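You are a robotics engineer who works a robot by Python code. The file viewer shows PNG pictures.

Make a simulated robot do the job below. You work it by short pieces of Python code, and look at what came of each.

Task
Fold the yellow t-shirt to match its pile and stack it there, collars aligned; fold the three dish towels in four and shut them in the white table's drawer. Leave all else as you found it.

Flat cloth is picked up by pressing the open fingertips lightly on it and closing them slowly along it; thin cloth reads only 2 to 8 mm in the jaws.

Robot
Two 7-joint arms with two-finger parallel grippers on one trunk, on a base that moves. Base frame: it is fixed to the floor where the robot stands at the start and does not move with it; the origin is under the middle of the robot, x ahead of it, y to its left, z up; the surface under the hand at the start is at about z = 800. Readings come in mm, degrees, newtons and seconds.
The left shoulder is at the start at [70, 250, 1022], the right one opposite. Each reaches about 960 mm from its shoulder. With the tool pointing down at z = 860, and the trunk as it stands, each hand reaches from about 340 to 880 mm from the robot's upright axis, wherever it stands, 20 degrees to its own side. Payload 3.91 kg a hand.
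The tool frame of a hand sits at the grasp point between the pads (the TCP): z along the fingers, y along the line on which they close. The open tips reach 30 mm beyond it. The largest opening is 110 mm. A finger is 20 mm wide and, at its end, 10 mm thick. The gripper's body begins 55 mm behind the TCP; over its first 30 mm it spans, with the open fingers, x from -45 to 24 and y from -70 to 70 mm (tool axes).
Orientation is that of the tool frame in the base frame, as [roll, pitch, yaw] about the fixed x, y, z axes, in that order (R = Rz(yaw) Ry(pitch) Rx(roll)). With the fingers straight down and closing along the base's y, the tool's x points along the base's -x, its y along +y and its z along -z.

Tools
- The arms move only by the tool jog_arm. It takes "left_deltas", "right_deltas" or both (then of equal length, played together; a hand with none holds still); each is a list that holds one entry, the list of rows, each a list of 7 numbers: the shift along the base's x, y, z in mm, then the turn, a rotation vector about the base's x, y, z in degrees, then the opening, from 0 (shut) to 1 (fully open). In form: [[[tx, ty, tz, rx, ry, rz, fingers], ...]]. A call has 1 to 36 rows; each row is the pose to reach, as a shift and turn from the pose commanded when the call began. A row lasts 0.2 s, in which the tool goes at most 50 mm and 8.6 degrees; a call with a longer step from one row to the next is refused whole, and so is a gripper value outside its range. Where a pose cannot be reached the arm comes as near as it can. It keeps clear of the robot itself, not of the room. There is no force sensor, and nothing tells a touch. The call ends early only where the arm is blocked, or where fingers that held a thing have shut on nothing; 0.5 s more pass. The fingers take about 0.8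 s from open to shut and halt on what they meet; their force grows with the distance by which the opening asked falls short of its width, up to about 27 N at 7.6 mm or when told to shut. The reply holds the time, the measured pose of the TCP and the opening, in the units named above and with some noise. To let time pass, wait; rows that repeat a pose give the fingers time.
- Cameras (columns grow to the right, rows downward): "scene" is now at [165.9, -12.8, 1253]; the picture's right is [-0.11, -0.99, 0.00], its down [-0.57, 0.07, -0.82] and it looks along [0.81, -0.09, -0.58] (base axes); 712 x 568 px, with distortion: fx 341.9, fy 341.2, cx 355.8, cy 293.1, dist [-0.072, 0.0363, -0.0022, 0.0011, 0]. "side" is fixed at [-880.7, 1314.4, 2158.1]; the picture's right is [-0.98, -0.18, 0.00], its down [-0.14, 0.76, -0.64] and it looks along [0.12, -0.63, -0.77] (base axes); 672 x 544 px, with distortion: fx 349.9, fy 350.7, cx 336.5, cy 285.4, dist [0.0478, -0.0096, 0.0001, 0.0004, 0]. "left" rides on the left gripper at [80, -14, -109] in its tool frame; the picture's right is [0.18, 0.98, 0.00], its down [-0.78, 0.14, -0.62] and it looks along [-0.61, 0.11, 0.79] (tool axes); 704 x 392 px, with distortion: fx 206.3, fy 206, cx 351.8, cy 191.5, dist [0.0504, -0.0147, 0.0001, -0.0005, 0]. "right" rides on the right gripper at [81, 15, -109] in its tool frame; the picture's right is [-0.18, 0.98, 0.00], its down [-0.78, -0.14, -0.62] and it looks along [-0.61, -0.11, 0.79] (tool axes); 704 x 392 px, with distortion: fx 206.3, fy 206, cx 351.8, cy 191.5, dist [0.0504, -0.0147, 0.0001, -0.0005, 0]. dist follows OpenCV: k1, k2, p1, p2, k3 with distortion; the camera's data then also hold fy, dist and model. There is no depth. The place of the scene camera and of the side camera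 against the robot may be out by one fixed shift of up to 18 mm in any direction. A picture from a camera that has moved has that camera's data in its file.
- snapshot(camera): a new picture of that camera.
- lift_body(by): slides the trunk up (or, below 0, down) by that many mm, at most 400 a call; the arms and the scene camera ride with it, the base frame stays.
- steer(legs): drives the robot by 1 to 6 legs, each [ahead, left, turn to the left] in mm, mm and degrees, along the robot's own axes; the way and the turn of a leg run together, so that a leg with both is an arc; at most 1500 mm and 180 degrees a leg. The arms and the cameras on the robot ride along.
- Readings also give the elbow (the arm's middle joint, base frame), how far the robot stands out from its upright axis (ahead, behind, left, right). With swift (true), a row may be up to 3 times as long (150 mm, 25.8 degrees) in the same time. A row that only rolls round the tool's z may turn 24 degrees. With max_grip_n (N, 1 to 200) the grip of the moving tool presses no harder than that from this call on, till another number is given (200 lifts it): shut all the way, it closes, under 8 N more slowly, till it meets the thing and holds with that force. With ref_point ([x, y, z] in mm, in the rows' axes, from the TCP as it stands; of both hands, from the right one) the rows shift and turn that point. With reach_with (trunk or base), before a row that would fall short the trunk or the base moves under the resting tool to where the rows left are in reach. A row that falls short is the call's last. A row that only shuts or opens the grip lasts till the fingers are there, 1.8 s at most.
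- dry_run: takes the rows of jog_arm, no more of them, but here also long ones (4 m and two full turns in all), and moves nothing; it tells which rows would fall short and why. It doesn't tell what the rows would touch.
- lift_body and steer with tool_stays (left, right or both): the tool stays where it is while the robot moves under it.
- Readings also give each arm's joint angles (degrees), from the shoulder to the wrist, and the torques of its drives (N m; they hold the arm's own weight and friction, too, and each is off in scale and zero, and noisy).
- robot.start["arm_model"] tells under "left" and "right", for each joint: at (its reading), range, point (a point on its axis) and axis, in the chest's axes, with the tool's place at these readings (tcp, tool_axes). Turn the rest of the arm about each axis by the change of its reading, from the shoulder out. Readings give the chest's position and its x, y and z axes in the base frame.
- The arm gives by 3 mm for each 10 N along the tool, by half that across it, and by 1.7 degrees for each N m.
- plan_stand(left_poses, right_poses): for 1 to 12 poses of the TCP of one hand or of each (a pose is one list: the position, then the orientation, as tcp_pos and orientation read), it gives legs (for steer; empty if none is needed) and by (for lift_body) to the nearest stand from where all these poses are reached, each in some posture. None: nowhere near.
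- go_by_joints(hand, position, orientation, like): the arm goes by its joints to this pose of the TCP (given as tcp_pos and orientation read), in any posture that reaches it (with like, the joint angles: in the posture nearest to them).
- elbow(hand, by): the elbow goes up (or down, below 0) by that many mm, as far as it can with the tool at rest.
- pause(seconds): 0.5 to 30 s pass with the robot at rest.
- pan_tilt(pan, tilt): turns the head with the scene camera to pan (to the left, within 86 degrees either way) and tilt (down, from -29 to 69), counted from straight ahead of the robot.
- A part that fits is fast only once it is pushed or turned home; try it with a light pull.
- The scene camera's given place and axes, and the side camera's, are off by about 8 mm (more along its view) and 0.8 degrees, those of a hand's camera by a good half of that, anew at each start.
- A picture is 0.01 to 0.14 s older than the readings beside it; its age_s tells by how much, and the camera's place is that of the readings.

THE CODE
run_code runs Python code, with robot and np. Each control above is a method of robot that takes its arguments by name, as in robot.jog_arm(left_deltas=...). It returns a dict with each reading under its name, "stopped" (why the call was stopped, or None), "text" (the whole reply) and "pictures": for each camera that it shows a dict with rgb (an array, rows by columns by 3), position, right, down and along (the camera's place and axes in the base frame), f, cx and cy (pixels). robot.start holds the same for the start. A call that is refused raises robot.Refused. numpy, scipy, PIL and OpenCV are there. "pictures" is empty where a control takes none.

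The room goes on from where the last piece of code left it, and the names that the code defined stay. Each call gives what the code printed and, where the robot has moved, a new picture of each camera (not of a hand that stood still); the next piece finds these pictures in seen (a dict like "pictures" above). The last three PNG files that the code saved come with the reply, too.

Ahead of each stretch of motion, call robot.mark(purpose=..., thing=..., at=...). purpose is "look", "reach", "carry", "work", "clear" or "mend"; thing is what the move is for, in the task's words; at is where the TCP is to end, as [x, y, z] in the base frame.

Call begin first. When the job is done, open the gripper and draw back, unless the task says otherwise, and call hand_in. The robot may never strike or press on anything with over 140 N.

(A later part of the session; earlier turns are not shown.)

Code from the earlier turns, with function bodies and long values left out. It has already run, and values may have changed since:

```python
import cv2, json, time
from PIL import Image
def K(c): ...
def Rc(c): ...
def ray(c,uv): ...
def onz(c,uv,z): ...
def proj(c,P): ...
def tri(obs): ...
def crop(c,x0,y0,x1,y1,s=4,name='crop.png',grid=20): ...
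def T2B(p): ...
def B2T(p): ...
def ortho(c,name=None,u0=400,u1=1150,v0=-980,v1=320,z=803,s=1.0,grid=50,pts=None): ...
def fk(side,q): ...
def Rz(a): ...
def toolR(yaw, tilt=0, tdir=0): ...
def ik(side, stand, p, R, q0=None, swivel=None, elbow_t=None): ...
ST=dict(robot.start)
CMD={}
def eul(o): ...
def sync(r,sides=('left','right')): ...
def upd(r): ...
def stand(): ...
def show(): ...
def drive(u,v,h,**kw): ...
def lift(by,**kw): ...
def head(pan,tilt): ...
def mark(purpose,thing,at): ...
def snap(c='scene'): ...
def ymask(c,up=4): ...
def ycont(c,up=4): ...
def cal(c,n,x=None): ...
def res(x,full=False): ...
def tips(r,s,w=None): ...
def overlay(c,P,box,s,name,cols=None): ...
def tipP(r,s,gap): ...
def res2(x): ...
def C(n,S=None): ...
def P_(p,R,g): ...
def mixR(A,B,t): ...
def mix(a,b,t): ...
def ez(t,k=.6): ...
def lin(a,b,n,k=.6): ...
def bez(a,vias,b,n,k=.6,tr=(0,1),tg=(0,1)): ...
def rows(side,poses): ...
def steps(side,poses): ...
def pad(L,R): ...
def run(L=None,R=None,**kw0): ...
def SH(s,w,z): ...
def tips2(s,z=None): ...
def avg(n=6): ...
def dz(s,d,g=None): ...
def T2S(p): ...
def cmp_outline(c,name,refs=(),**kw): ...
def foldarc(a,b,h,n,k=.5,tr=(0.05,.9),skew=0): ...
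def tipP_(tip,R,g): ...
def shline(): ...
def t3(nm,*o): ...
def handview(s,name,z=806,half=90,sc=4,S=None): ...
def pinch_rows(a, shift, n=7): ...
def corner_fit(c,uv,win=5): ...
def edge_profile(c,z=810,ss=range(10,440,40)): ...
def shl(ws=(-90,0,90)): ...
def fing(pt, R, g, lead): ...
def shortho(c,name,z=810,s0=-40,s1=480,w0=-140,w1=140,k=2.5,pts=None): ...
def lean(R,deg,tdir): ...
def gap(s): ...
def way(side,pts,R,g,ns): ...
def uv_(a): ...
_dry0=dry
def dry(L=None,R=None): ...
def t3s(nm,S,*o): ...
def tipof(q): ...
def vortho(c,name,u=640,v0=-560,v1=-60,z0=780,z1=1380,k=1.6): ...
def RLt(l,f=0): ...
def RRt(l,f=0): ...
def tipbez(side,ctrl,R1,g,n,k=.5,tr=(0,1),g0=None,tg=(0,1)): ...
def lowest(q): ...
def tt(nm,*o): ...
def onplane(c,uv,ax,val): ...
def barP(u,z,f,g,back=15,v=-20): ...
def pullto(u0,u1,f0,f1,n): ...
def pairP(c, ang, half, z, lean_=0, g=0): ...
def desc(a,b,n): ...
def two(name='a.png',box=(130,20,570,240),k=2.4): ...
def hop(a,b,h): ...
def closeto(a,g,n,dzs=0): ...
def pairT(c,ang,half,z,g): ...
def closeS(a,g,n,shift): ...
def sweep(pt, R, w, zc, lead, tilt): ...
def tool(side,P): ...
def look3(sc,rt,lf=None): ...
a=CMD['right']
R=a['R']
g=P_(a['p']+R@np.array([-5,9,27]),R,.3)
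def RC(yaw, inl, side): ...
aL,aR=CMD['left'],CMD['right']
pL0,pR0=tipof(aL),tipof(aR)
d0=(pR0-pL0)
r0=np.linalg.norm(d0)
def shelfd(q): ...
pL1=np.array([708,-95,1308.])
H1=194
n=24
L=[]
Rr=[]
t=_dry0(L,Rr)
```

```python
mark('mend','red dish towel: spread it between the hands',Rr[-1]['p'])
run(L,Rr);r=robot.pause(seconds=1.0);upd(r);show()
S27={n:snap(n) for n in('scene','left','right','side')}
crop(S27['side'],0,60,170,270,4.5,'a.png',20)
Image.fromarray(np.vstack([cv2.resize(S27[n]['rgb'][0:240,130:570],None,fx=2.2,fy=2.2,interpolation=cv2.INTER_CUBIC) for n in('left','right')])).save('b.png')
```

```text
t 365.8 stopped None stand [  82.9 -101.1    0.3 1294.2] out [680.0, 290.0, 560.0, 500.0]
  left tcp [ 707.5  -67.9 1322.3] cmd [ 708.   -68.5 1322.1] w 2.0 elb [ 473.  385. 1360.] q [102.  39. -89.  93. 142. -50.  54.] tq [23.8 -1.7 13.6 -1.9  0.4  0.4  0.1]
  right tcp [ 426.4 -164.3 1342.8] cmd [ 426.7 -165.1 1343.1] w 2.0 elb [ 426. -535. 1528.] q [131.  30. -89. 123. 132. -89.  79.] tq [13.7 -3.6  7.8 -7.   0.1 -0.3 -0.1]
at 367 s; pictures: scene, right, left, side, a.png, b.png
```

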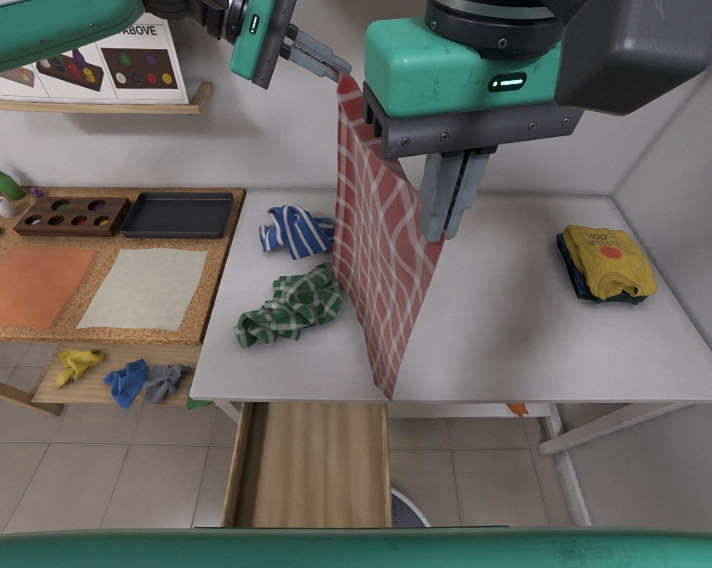

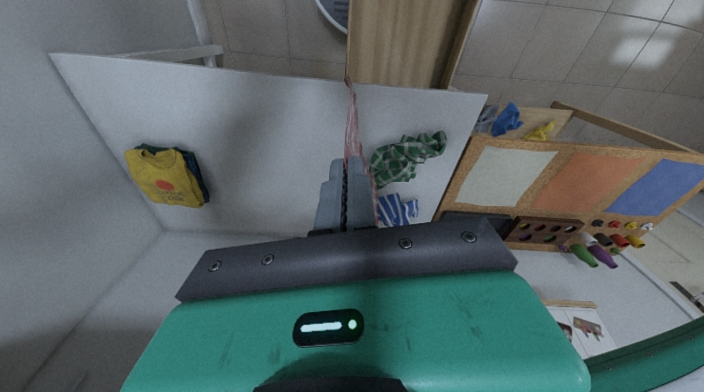

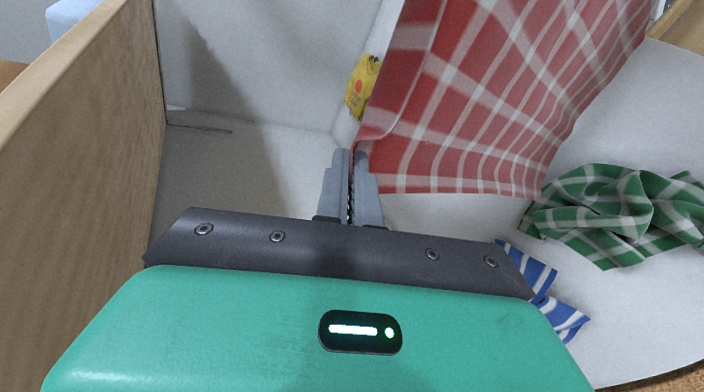

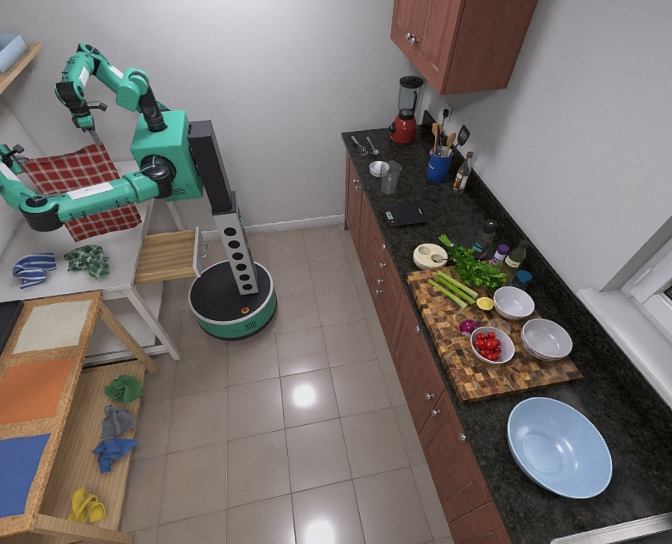

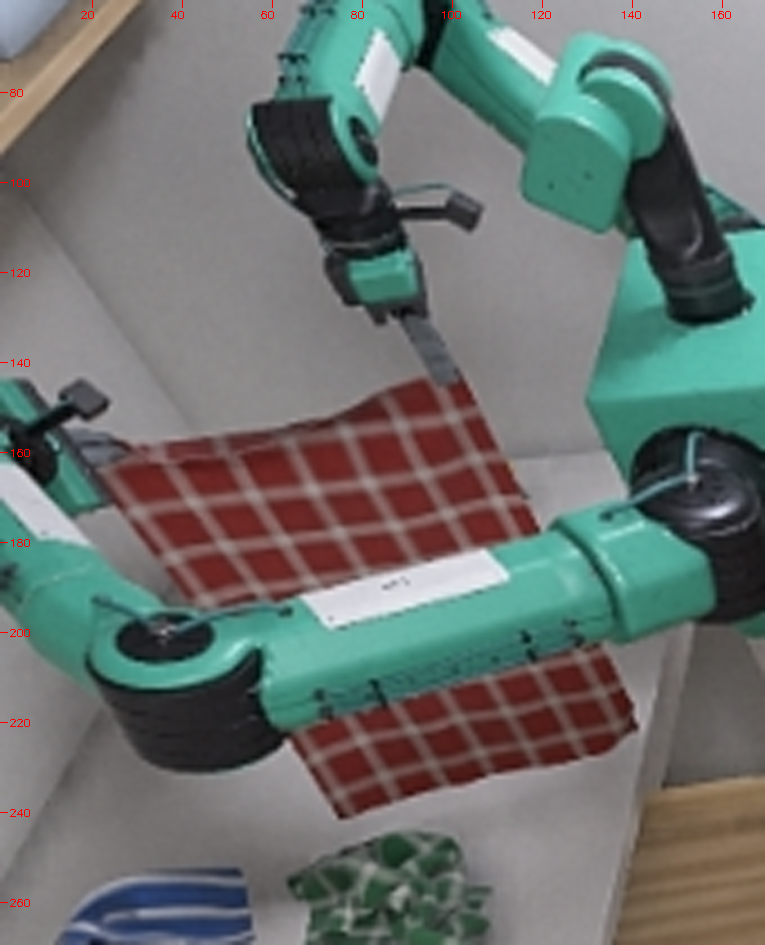

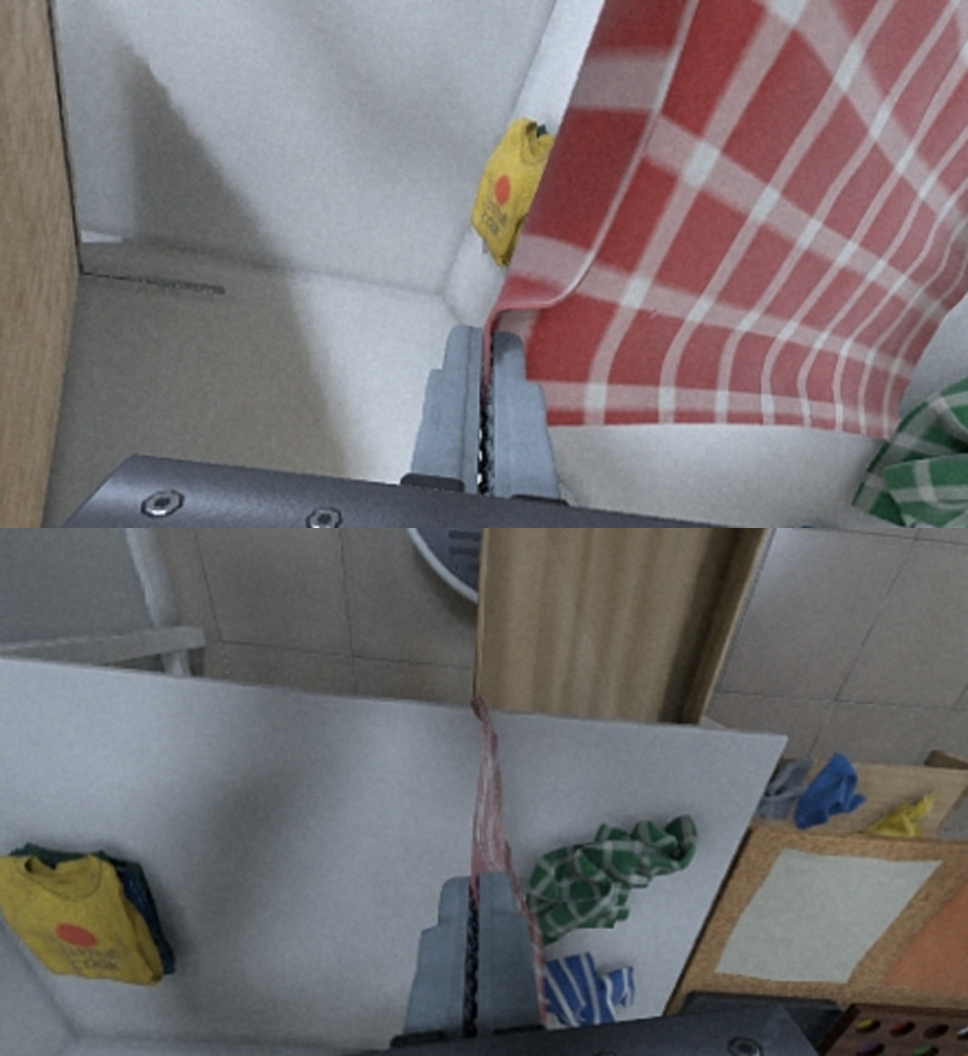

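```python
crop(S27['scene'],310,240,430,420,5,'a.png',10)
crop(S27['scene'],380,140,500,290,6,'b.png',10)
crop(S27['left'],330,60,570,230,4,'c.png',20)
bn=t3s('near bottom',S27,('scene',(390,400)),('side',(141,221)))
bf=t3s('far bottom',S27,('left',(535,198)),('side',(75.5,241)))
```

```text
near bottom [ 433.  -167.5  870.5] [0.2 0.1]
far bottom [731.1 -57.6 875.5] [1.  0.4]
at 367 s; pictures: a.png, b.png, c.png
```

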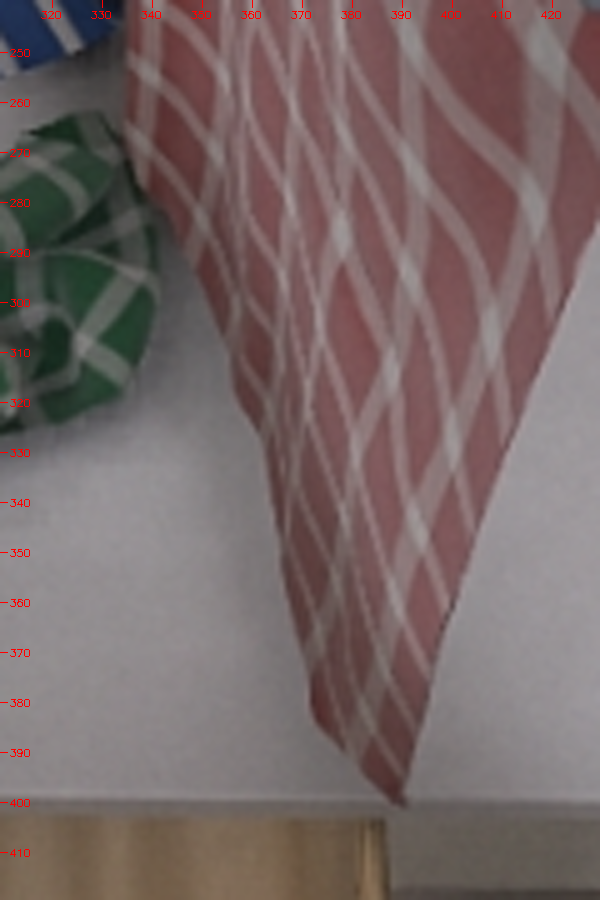

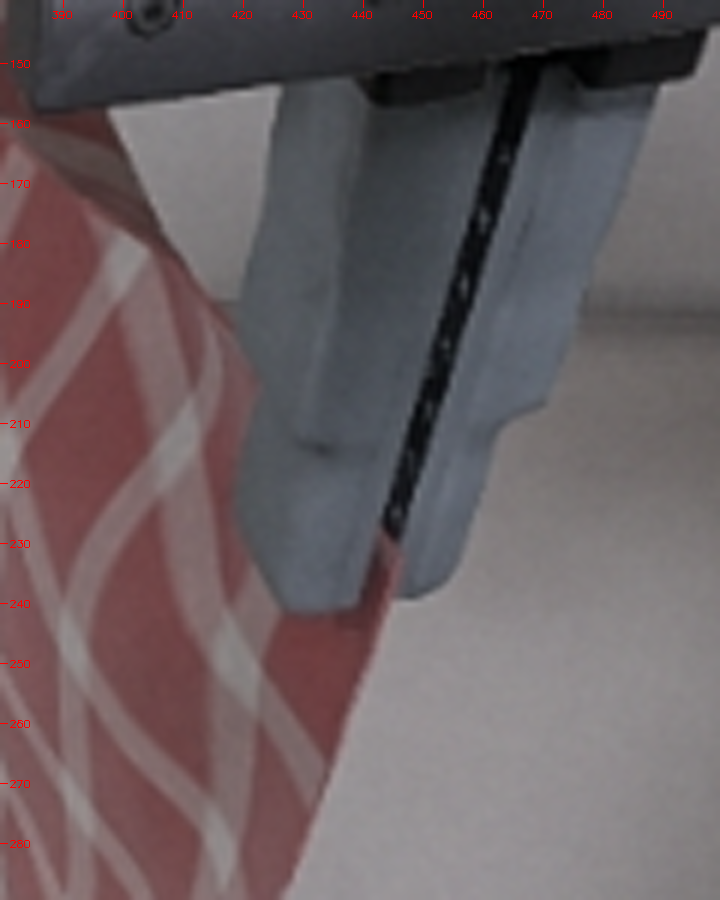

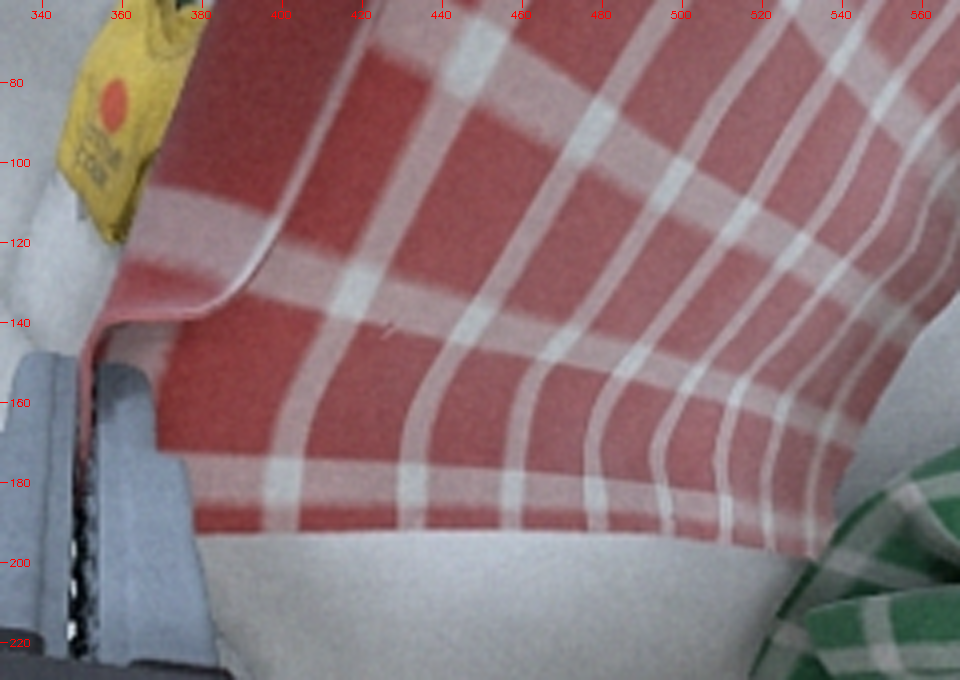

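```python
def RF(inl,side): return lean(lean(toolR(0,0,0),inl,180),side,-90)   # far hand, camera toward the robot
def RN(inl,side): return lean(lean(toolR(0,0,0),inl,0),side,-90)     # near hand, camera toward the robot
sL=tipP_((724,-100,1296),RF(6,62),0);sR=tipP_((430,-100,1306),RN(4,8),0)
L0=tipbez('left',[(724,-100,1296)],sL['R'],0,8,.9);R0=tipbez('right',[(430,-100,1306)],sR['R'],0,8,.9)
path=[(-103,1293),(-110,1285),(-121,1273),(-134,1259),(-148,1244),(-164,1227),(-182,1207),(-202,1185),(-224,1161),(-248,1135),(-272,1109),(-295,1083),(-316,1059),(-335,1037),(-350,1019),(-359,1007),(-362,1002)]
n=len(path);L=[];Rr=[]
for i,(v,z) in enumerate(path):
    t=ez((i+1)/n,.3)
    L.append(tipP_((724,v,z),RF(6+24*t,62-30*t),0));Rr.append(tipP_((430,v,z+10),RN(4,8+24*t),0))
print([round(shelfd(q)) for q in L0+L])
Lf=tipbez(L[-1],[(724,-265,985),(724,-190,890),(724,-150,817)],RF(28,18),0,14,.6)
Rf=tipbez(Rr[-1],[(430,-255,992),(430,-175,892),(430,-135,817)],RN(4,28),0,14,.6)
print(_dry0(L0+L,R0+Rr));print(_dry0([L[8],L[-1]]+Lf,[Rr[8],Rr[-1]]+Rf))
```

```text
[80, 80, 80, 80, 81, 81, 82, 82, 83, 88, 96, 108, 120, 135, 153, 174, 194, 217, 240, 264, 286, 306, 323, 334, 338]
left rows 25 maxstep [35.7  2.6]
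right rows 25 maxstep [35.1  2.3]
left hand would fall short: row 23, 24, 25 (row 23: joint 2 at its end (1 is at the shoulder); short by 13.0 mm and 1.0 degrees; no clear posture reaches the last pose from here; it does with the base 71.0 mm ahead and -71.0 to the left; it does with the tool turned by [10.0, -24.0, 16.0] degrees about the base axes; with reach_with the robot looks for a place from which the rows are in reach)
left hand would fall short: row 23, 24, 25 (row 23: joint 2 at its end (1 is at the shoulder); short by 13.0 mm and 1.0 degrees; no clear posture reaches the last pose from here; it does with the base 71.0 mm ahead and -71.0 to the left; it does with the tool turned by [10.0, -24.0, 16.0] degrees about the base axes; with reach_with the robot looks for a place from which the rows are in reach)
left rows 16 maxstep [213.3  27. ]
right rows 16 maxstep [209.1  24.9]
left hand would fall short: row 2, 3, 4, 5, 6 (row 2: joint 2 at its end (1 is at the shoulder); short by 42.0 mm and 4.0 degrees; another posture of the arm reaches the last pose; with reach_with the robot looks for a place from which the rows are in reach)
left hand would fall short: row 2, 3, 4, 5, 6 (row 2: joint 2 at its end (1 is at the shoulder); short by 42.0 mm and 4.0 degrees; another posture of the arm reaches the last pose; with reach_with the robot looks for a place from which the rows are in reach)
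at 367 s; pictures: scene, side
```

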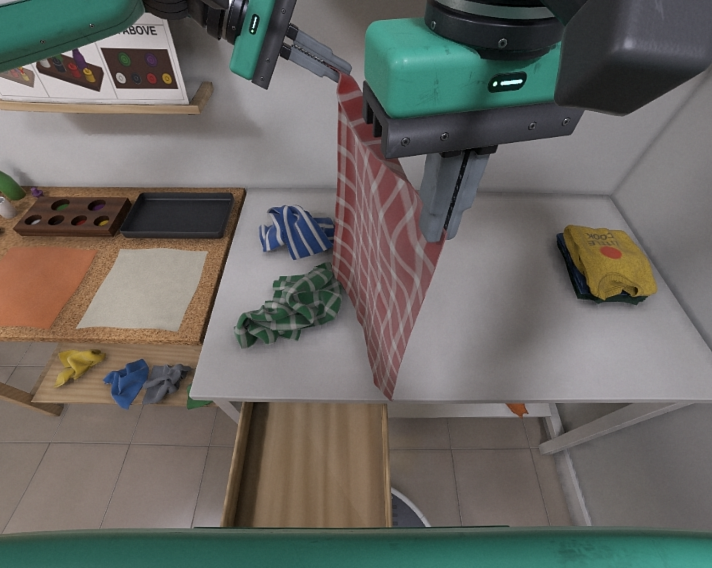

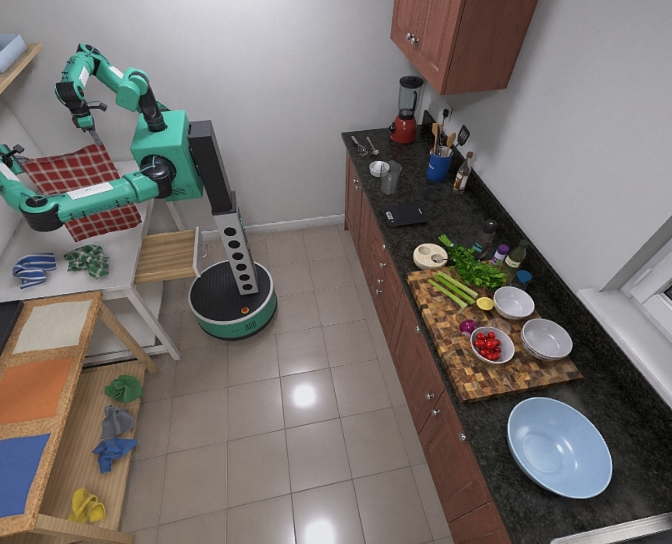

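```python
L=[];Rr=[]
for i,(v,z) in enumerate(path):
    t=ez((i+1)/n,.3)
    L.append(tipP_((724,v,z),RF(6+10*t,62-12*t),0));Rr.append(tipP_((430,v,z+10),RN(4,8+24*t),0))
Lf=tipbez(L[-1],[(724,-265,985),(724,-190,890),(724,-150,817)],RF(26,20),0,14,.6,tr=(.1,1))
Rf=tipbez(Rr[-1],[(430,-255,992),(430,-175,892),(430,-135,817)],RN(4,28),0,14,.6)
t1=_dry0(L0+L,R0+Rr);t2=_dry0([L[8],L[-1]]+Lf,[Rr[8],Rr[-1]]+Rf)
if 'every row' in t1 and 'every row' in t2:
    mark('work','red dish towel: lay its lower half on the table',Rr[-1]['p'])
    run(L0,R0);r=robot.pause(seconds=1.0);upd(r)
    Sx={n:snap(n) for n in('scene','left','side')}
    crop(Sx['scene'],280,200,440,430,4,'a.png',10);crop(Sx['side'],40,170,170,270,7,'b.png',10)
```

```text
left rows 25 maxstep [35.4  2.2]
right rows 25 maxstep [35.1  2.3]
every row is in reach
left rows 16 maxstep [210.5  18.6]
right rows 16 maxstep [209.1  24.9]
every row is in reach
at 371 s; pictures: scene, right, left, side, a.png, b.png
```

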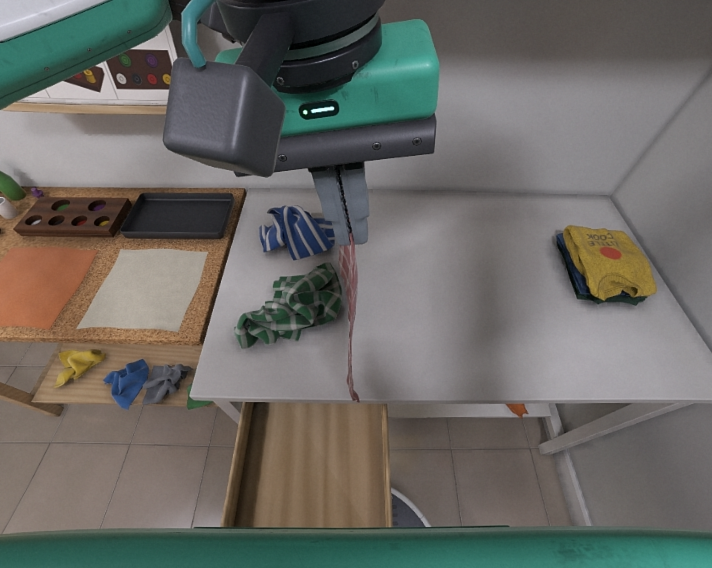

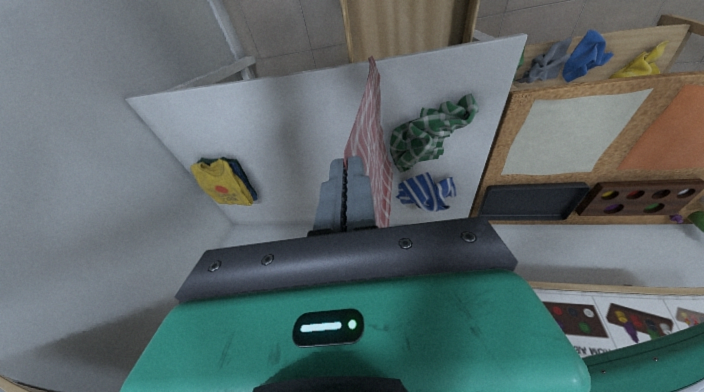

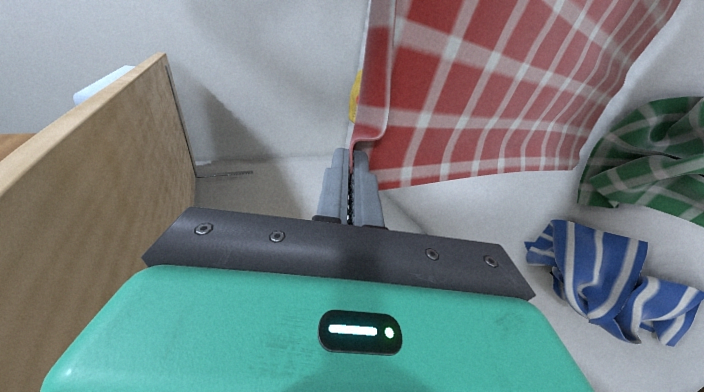

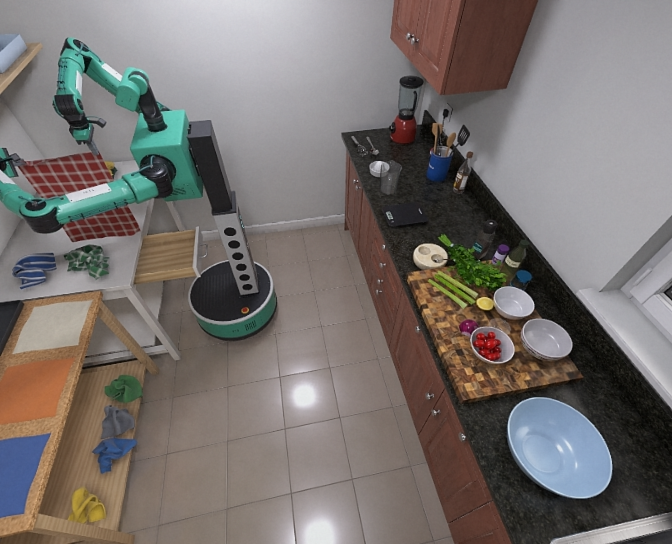

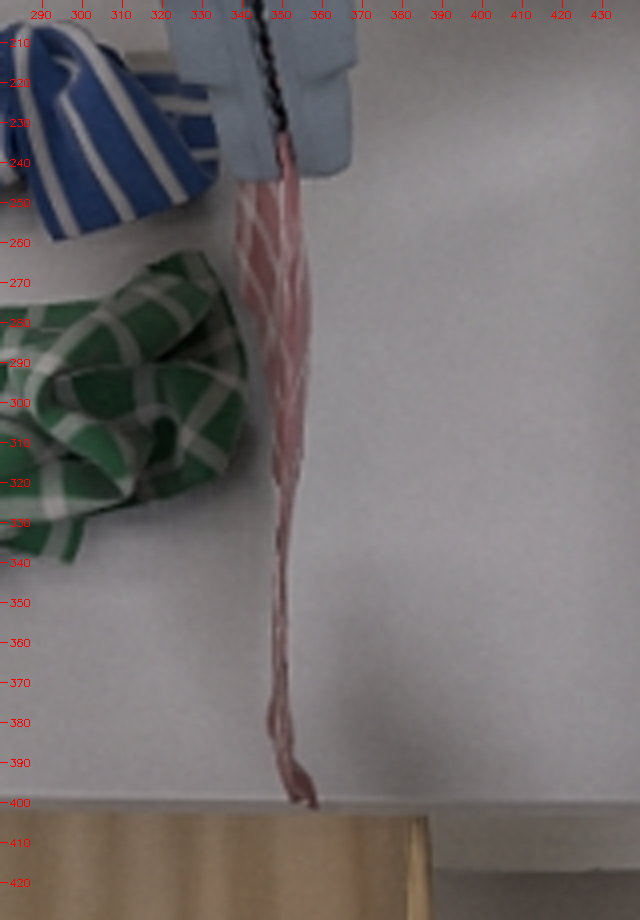

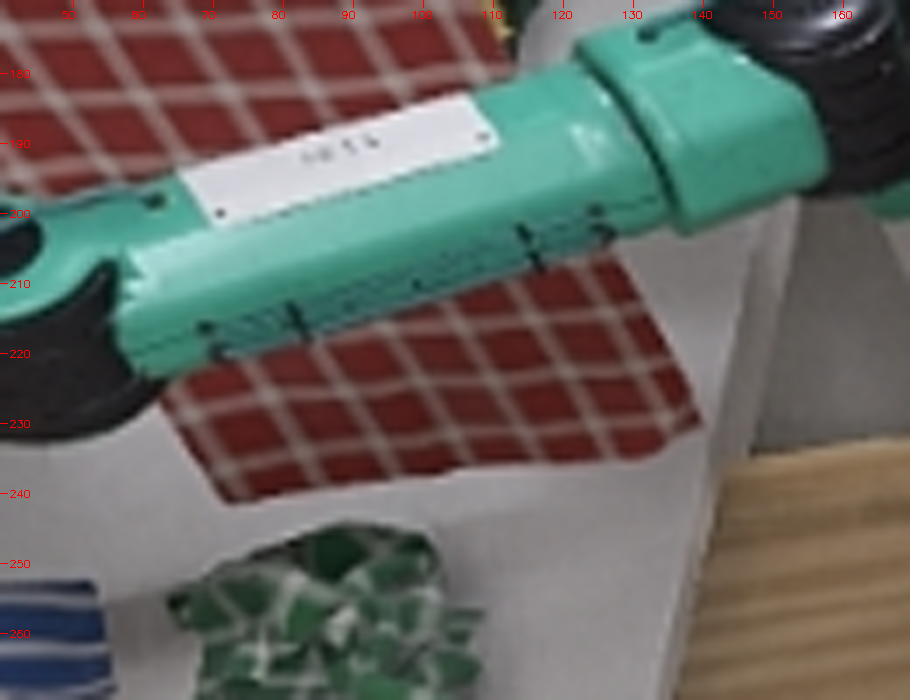

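```python
print(t3s('near bottom',Sx,('scene',(358.5,401)),('side',(140,230))))
L=[];Rr=[]
for i,(v,z) in enumerate(path):
    t=ez((i+1)/n,.3);du=-8*min(1,(i+1)/4)
    L.append(tipP_((724+du,v,z),RF(6+10*t,62-12*t),0));Rr.append(tipP_((430+du,v,z+10),RN(4,8+27*t),0))
t1=_dry0(L,Rr)
if 'every row' in t1:
    run(L,Rr);show()
    S28={n:snap(n) for n in('scene','left','right','side')}
    ortho(C('scene',S28),'a.png',u0=390,u1=800,v0=-420,v1=-40,z=804,s=2.3,grid=20)
    ortho(C('left',S28),'b.png',u0=390,u1=800,v0=-420,v1=-40,z=804,s=2.3,grid=20)
    ortho(C('right',S28),'c.png',u0=390,u1=800,v0=-420,v1=-40,z=804,s=2.3,grid=20)
```

```text
near bottom [ 436.5 -109.   855.8] [0.2 0.1]
[ 436.5 -109.   855.8]
left rows 17 maxstep [35.4  1.1]
right rows 17 maxstep [35.1  1.8]
every row is in reach
t 375.7 stopped None stand [  82.9 -101.1    0.3 1295.7] out [750.0, 290.0, 310.0, 500.0]
  left tcp [ 724.1 -340.2 1021.5] cmd [ 724.3 -339.9 1020.5] w 2.0 elb [ 544.   85. 1214.] q [ 78.  -6. -95.  47. 135. -56.  26.] tq [27.9 -2.4 10.6  0.8  0.4  0.1  0.1]
  right tcp [ 420.  -343.9 1037.2] cmd [ 419.9 -344.8 1036.5] w 2.0 elb [ 503. -521. 1406.] q [ 110.   27. -133.  142.   83.  -90.  109.] tq [15.8 -3.6  6.9  2.7  0.4 -0.7 -0.2]
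at 376 s; pictures: scene, right, left, side, a.png, b.png, c.png
```

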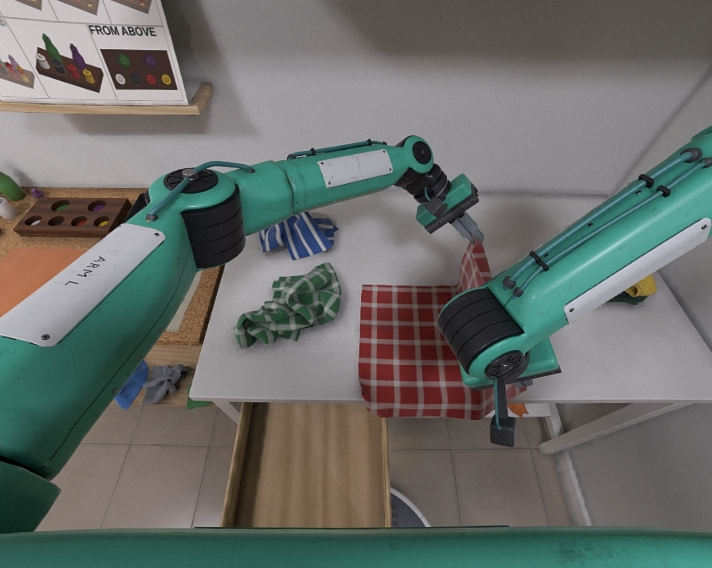

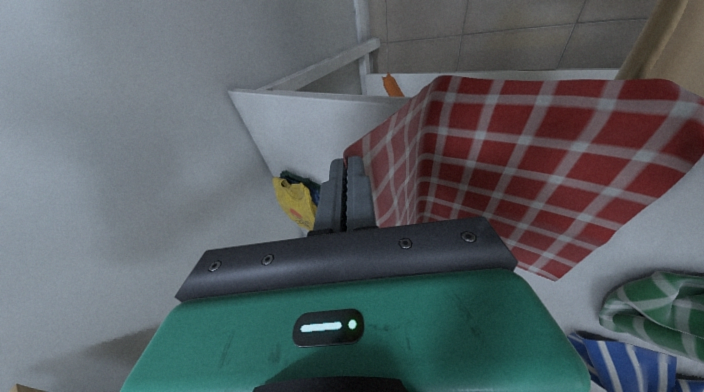

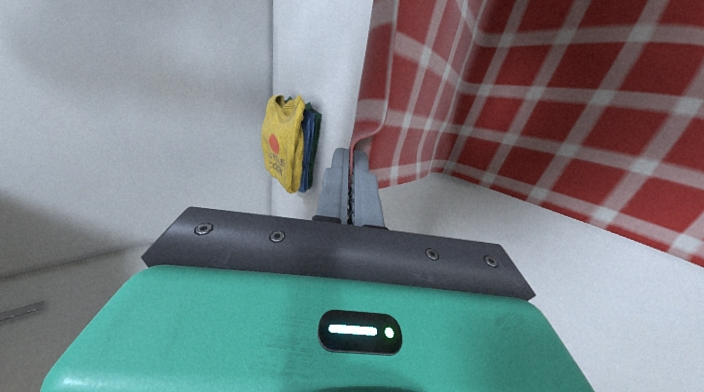

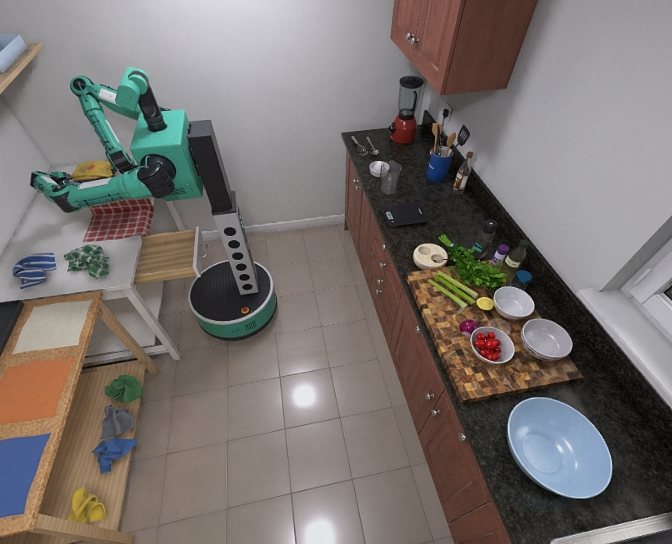

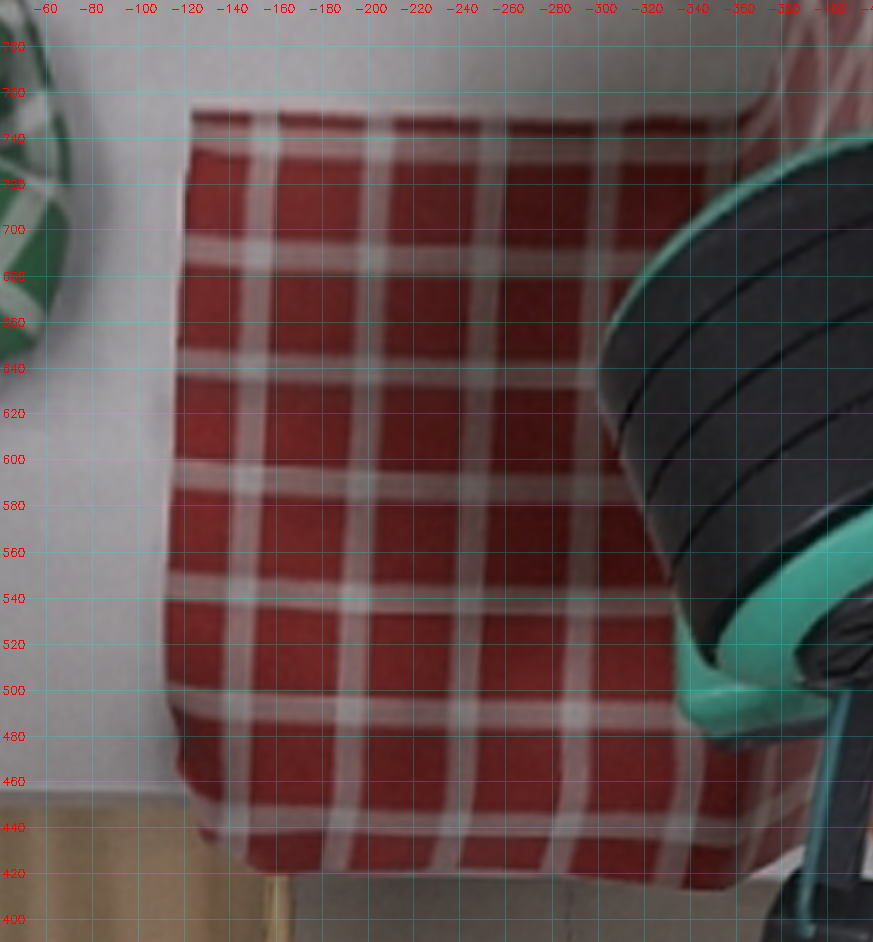

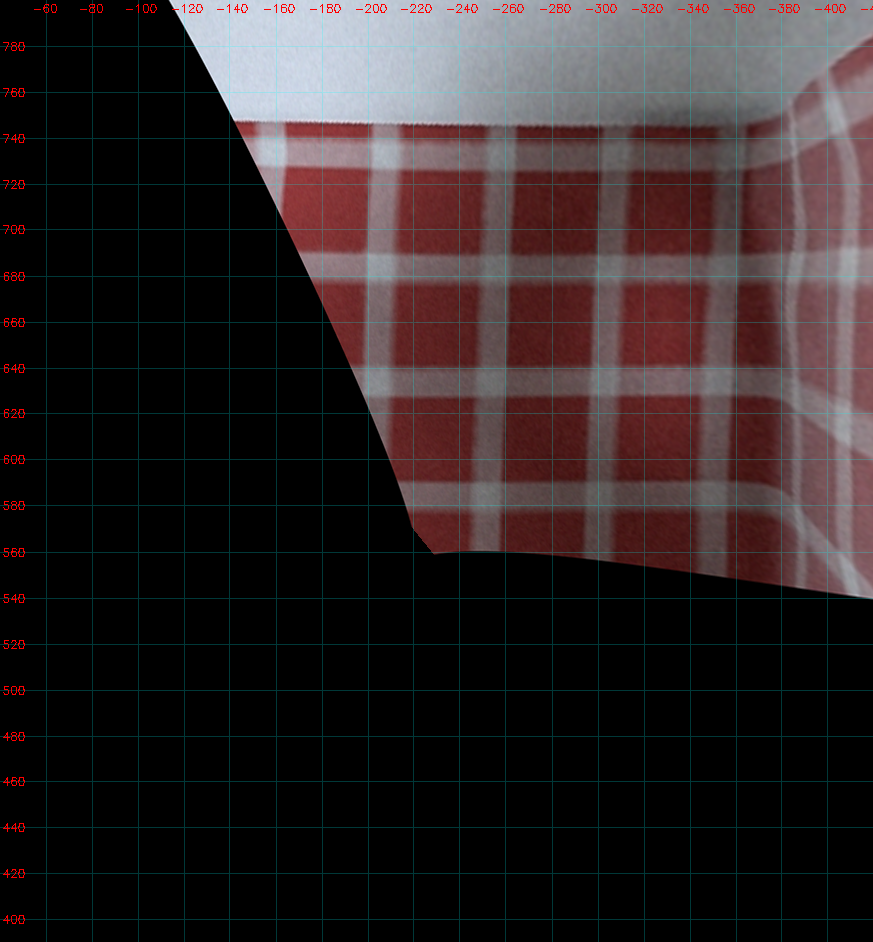

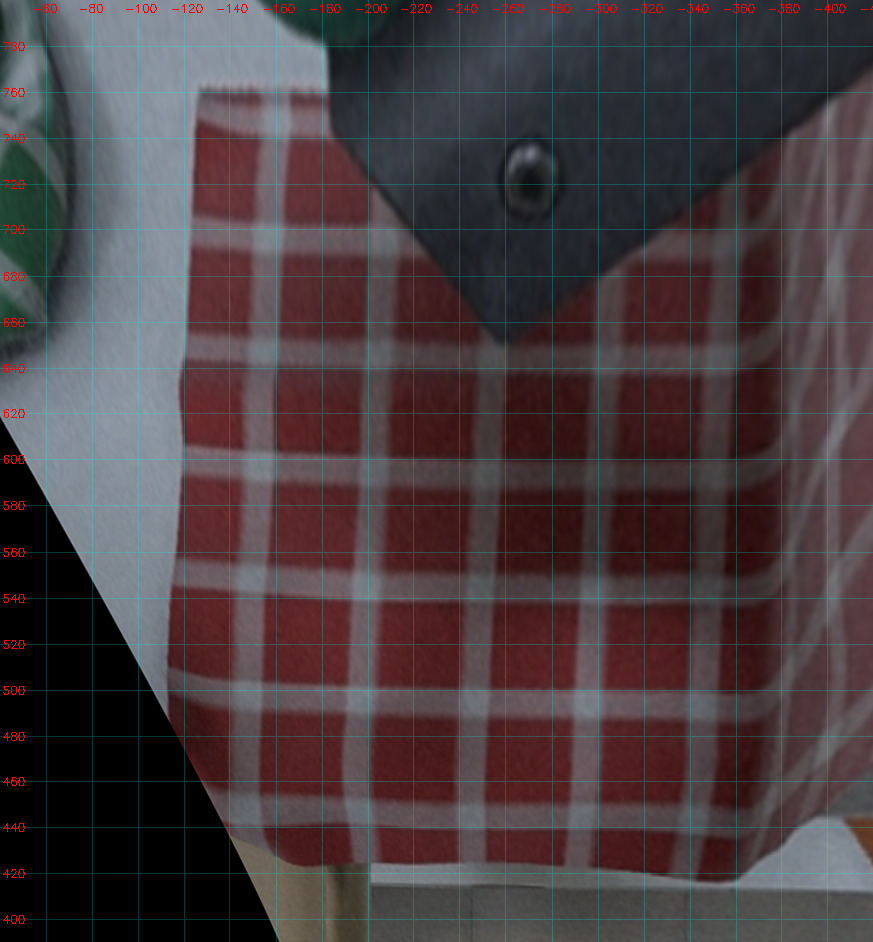

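```python
best=None
for inl in(40,36,32,28):
    Lf=tipbez('left',[(718,-280,988),(722,-215,915),(723,-178,850)],RF(inl,16),0,13,.6,tr=(.05,1))
    Rf=tipbez('right',[(425,-268,995),(430,-190,915),(431,-146,850)],RN(4,22),0,13,.6)
    t=_dry0(Lf+[tipP_((723,-152,816),RF(inl,16),0)],Rf+[Rf[-1]])
    if 'every row' in t: best=inl;break
print(best)
if best:
    mark('work','red dish towel: first fold',Lf[-1]['p'])
    run(Lf,Rf);show()
    S29={n:snap(n) for n in('scene','left','right','side')}
    crop(S29['scene'],320,250,500,430,5,'a.png',10)
    Image.fromarray(np.vstack([cv2.resize(S29[n]['rgb'][0:240,130:570],None,fx=2.2,fy=2.2,interpolation=cv2.INTER_CUBIC) for n in('left','right')])).save('b.png')
```

```text
left rows 14 maxstep [42.8  3.8]
right rows 14 maxstep [27.9  1.1]
left hand would fall short: row 10, 11, 12, 13, 14 (row 10: the arm is stretched; short by 19.0 mm and 3.0 degrees; the last pose is in reach with the trunk moved by -150.0 mm; with reach_with the robot looks for a place from which the rows are in reach)
left rows 14 maxstep [42.8  3.7]
right rows 14 maxstep [27.9  1.1]
left hand would fall short: row 11, 12, 13, 14 (row 11: joint 4 at its end (1 is at the shoulder); short by 14.0 mm and 3.0 degrees; the last pose is in reach with the trunk moved by -100.0 mm; with reach_with the robot looks for a place from which the rows are in reach)
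left rows 14 maxstep [42.8  3.5]
right rows 14 maxstep [27.9  1.1]
left hand would fall short: row 12, 13, 14 (row 12: the arm is stretched; short by 4.0 mm and 1.0 degrees; the last pose is in reach with the trunk moved by -50.0 mm; with reach_with the robot looks for a place from which the rows are in reach)
left rows 14 maxstep [42.8  3.3]
right rows 14 maxstep [27.9  1.1]
every row is in reach
28
t 379.9 stopped None stand [  82.9 -101.1    0.3 1295. ] out [800.0, 290.0, 320.0, 320.0]
  left tcp [ 736.4 -169.9  875.8] cmd [ 737.1 -170.7  875.5] w 2.0 elb [ 528.   55. 1176.] q [  73.  -11. -111.   23.  128.  -85.   24.] tq [28.4 -3.   6.8 -1.6  0.2 -0.4  0.2]
  right tcp [ 429.  -134.1  878.4] cmd [ 428.9 -134.8  877.7] w 2.0 elb [ 556. -340. 1255.] q [  86.    1. -127.  114.   76.  -80.  117.] tq [17.3 -2.6  9.   4.1  0.4 -0.6 -0.2]
at 380 s; pictures: scene, right, left, side, a.png, b.png
```

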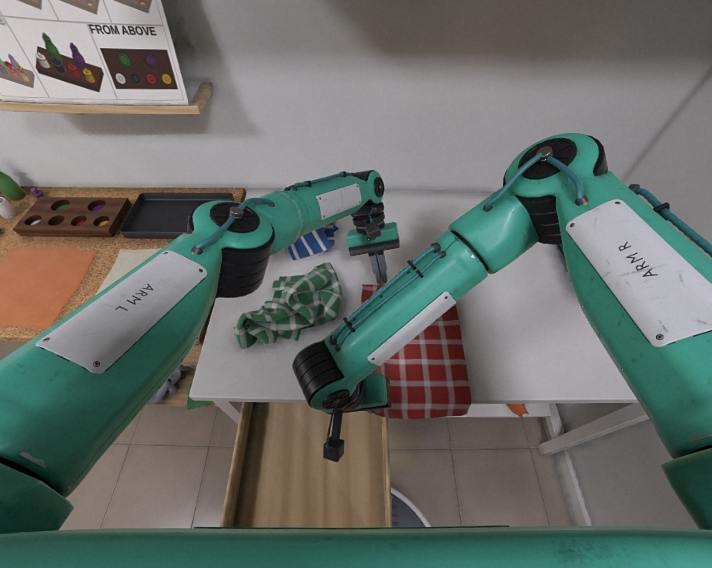

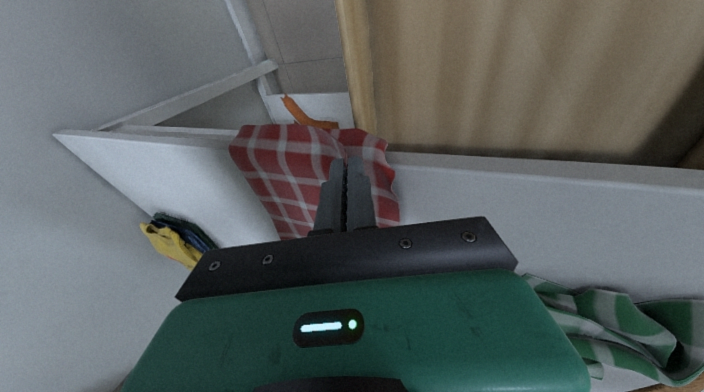

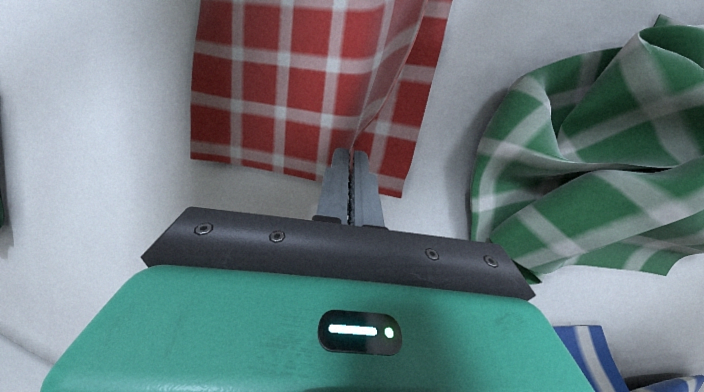

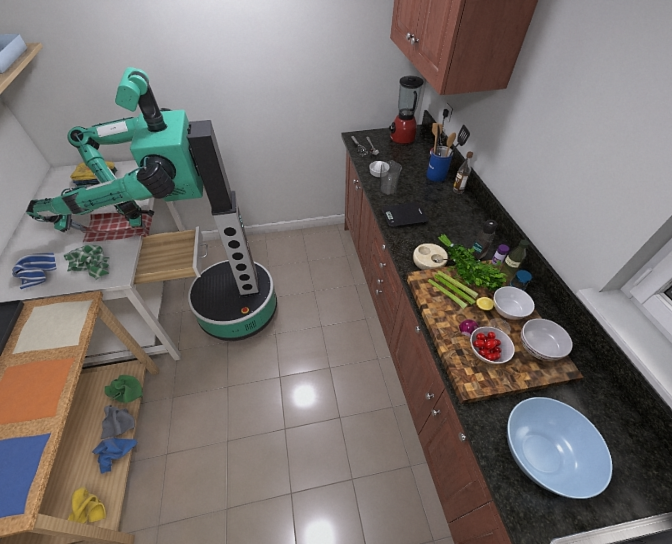

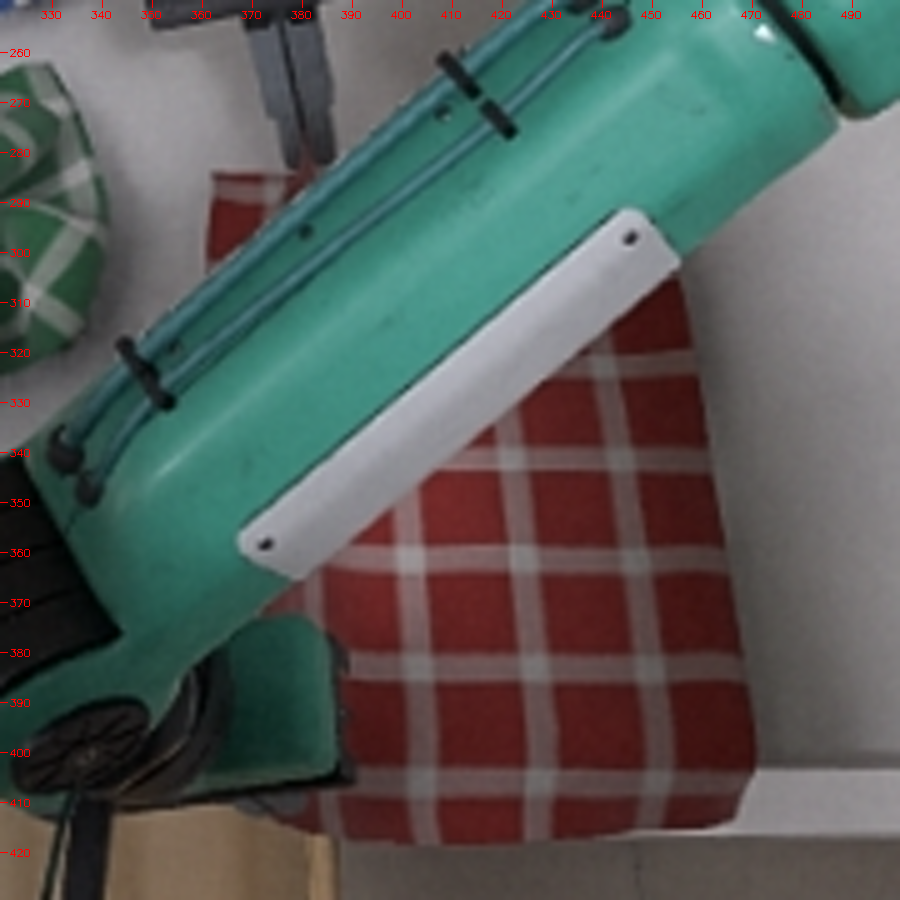

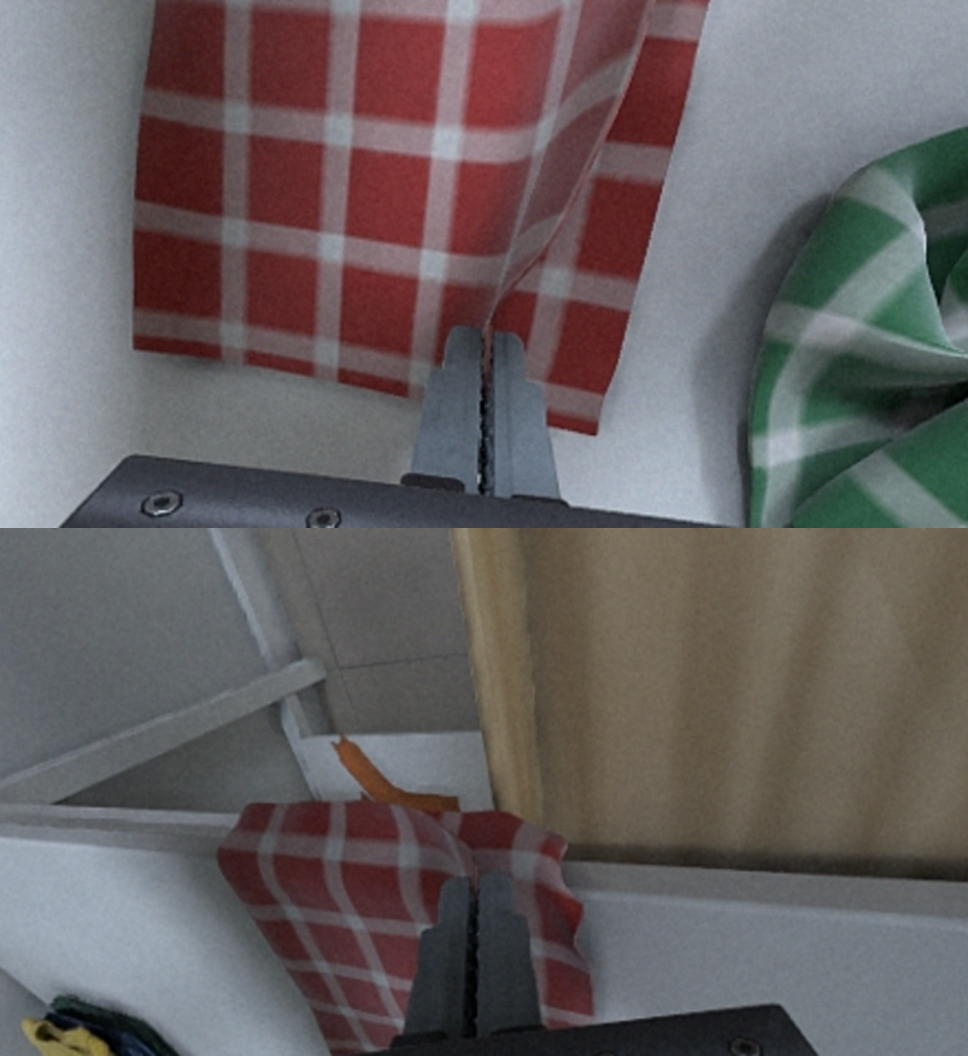

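```python
import types
names=[n for n,v in globals().items() if isinstance(v,types.FunctionType)]
show()
```

```text
t 379.9 stopped None stand [  82.9 -101.1    0.3 1295. ] out [800.0, 290.0, 320.0, 320.0]
  left tcp [ 736.4 -169.9  875.8] cmd [ 737.1 -170.7  875.5] w 2.0 elb [ 528.   55. 1176.] q [  73.  -11. -111.   23.  128.  -85.   24.] tq [28.4 -3.   6.8 -1.6  0.2 -0.4  0.2]
  right tcp [ 429.  -134.1  878.4] cmd [ 428.9 -134.8  877.7] w 2.0 elb [ 556. -340. 1255.] q [  86.    1. -127.  114.   76.  -80.  117.] tq [17.3 -2.6  9.   4.1  0.4 -0.6 -0.2]
at 380 s; pictures: none, as the robot has not moved
```

```python
S={n:snap(n) for n in('scene','left','right','side')}
Image.fromarray(cv2.resize(S['scene']['rgb'],None,fx=1.8,fy=1.8,interpolation=cv2.INTER_CUBIC)).save('a.png')
im=np.vstack([cv2.resize(S[n]['rgb'],None,fx=1.6,fy=1.6,interpolation=cv2.INTER_CUBIC) for n in('left','right')]);Image.fromarray(im).save('b.png')
ortho(C('scene',S),'c.png',u0=150,u1=1150,v0=-700,v1=300,z=806,s=1.1)
```

```text
at 380 s; pictures: a.png, b.png, c.png
```

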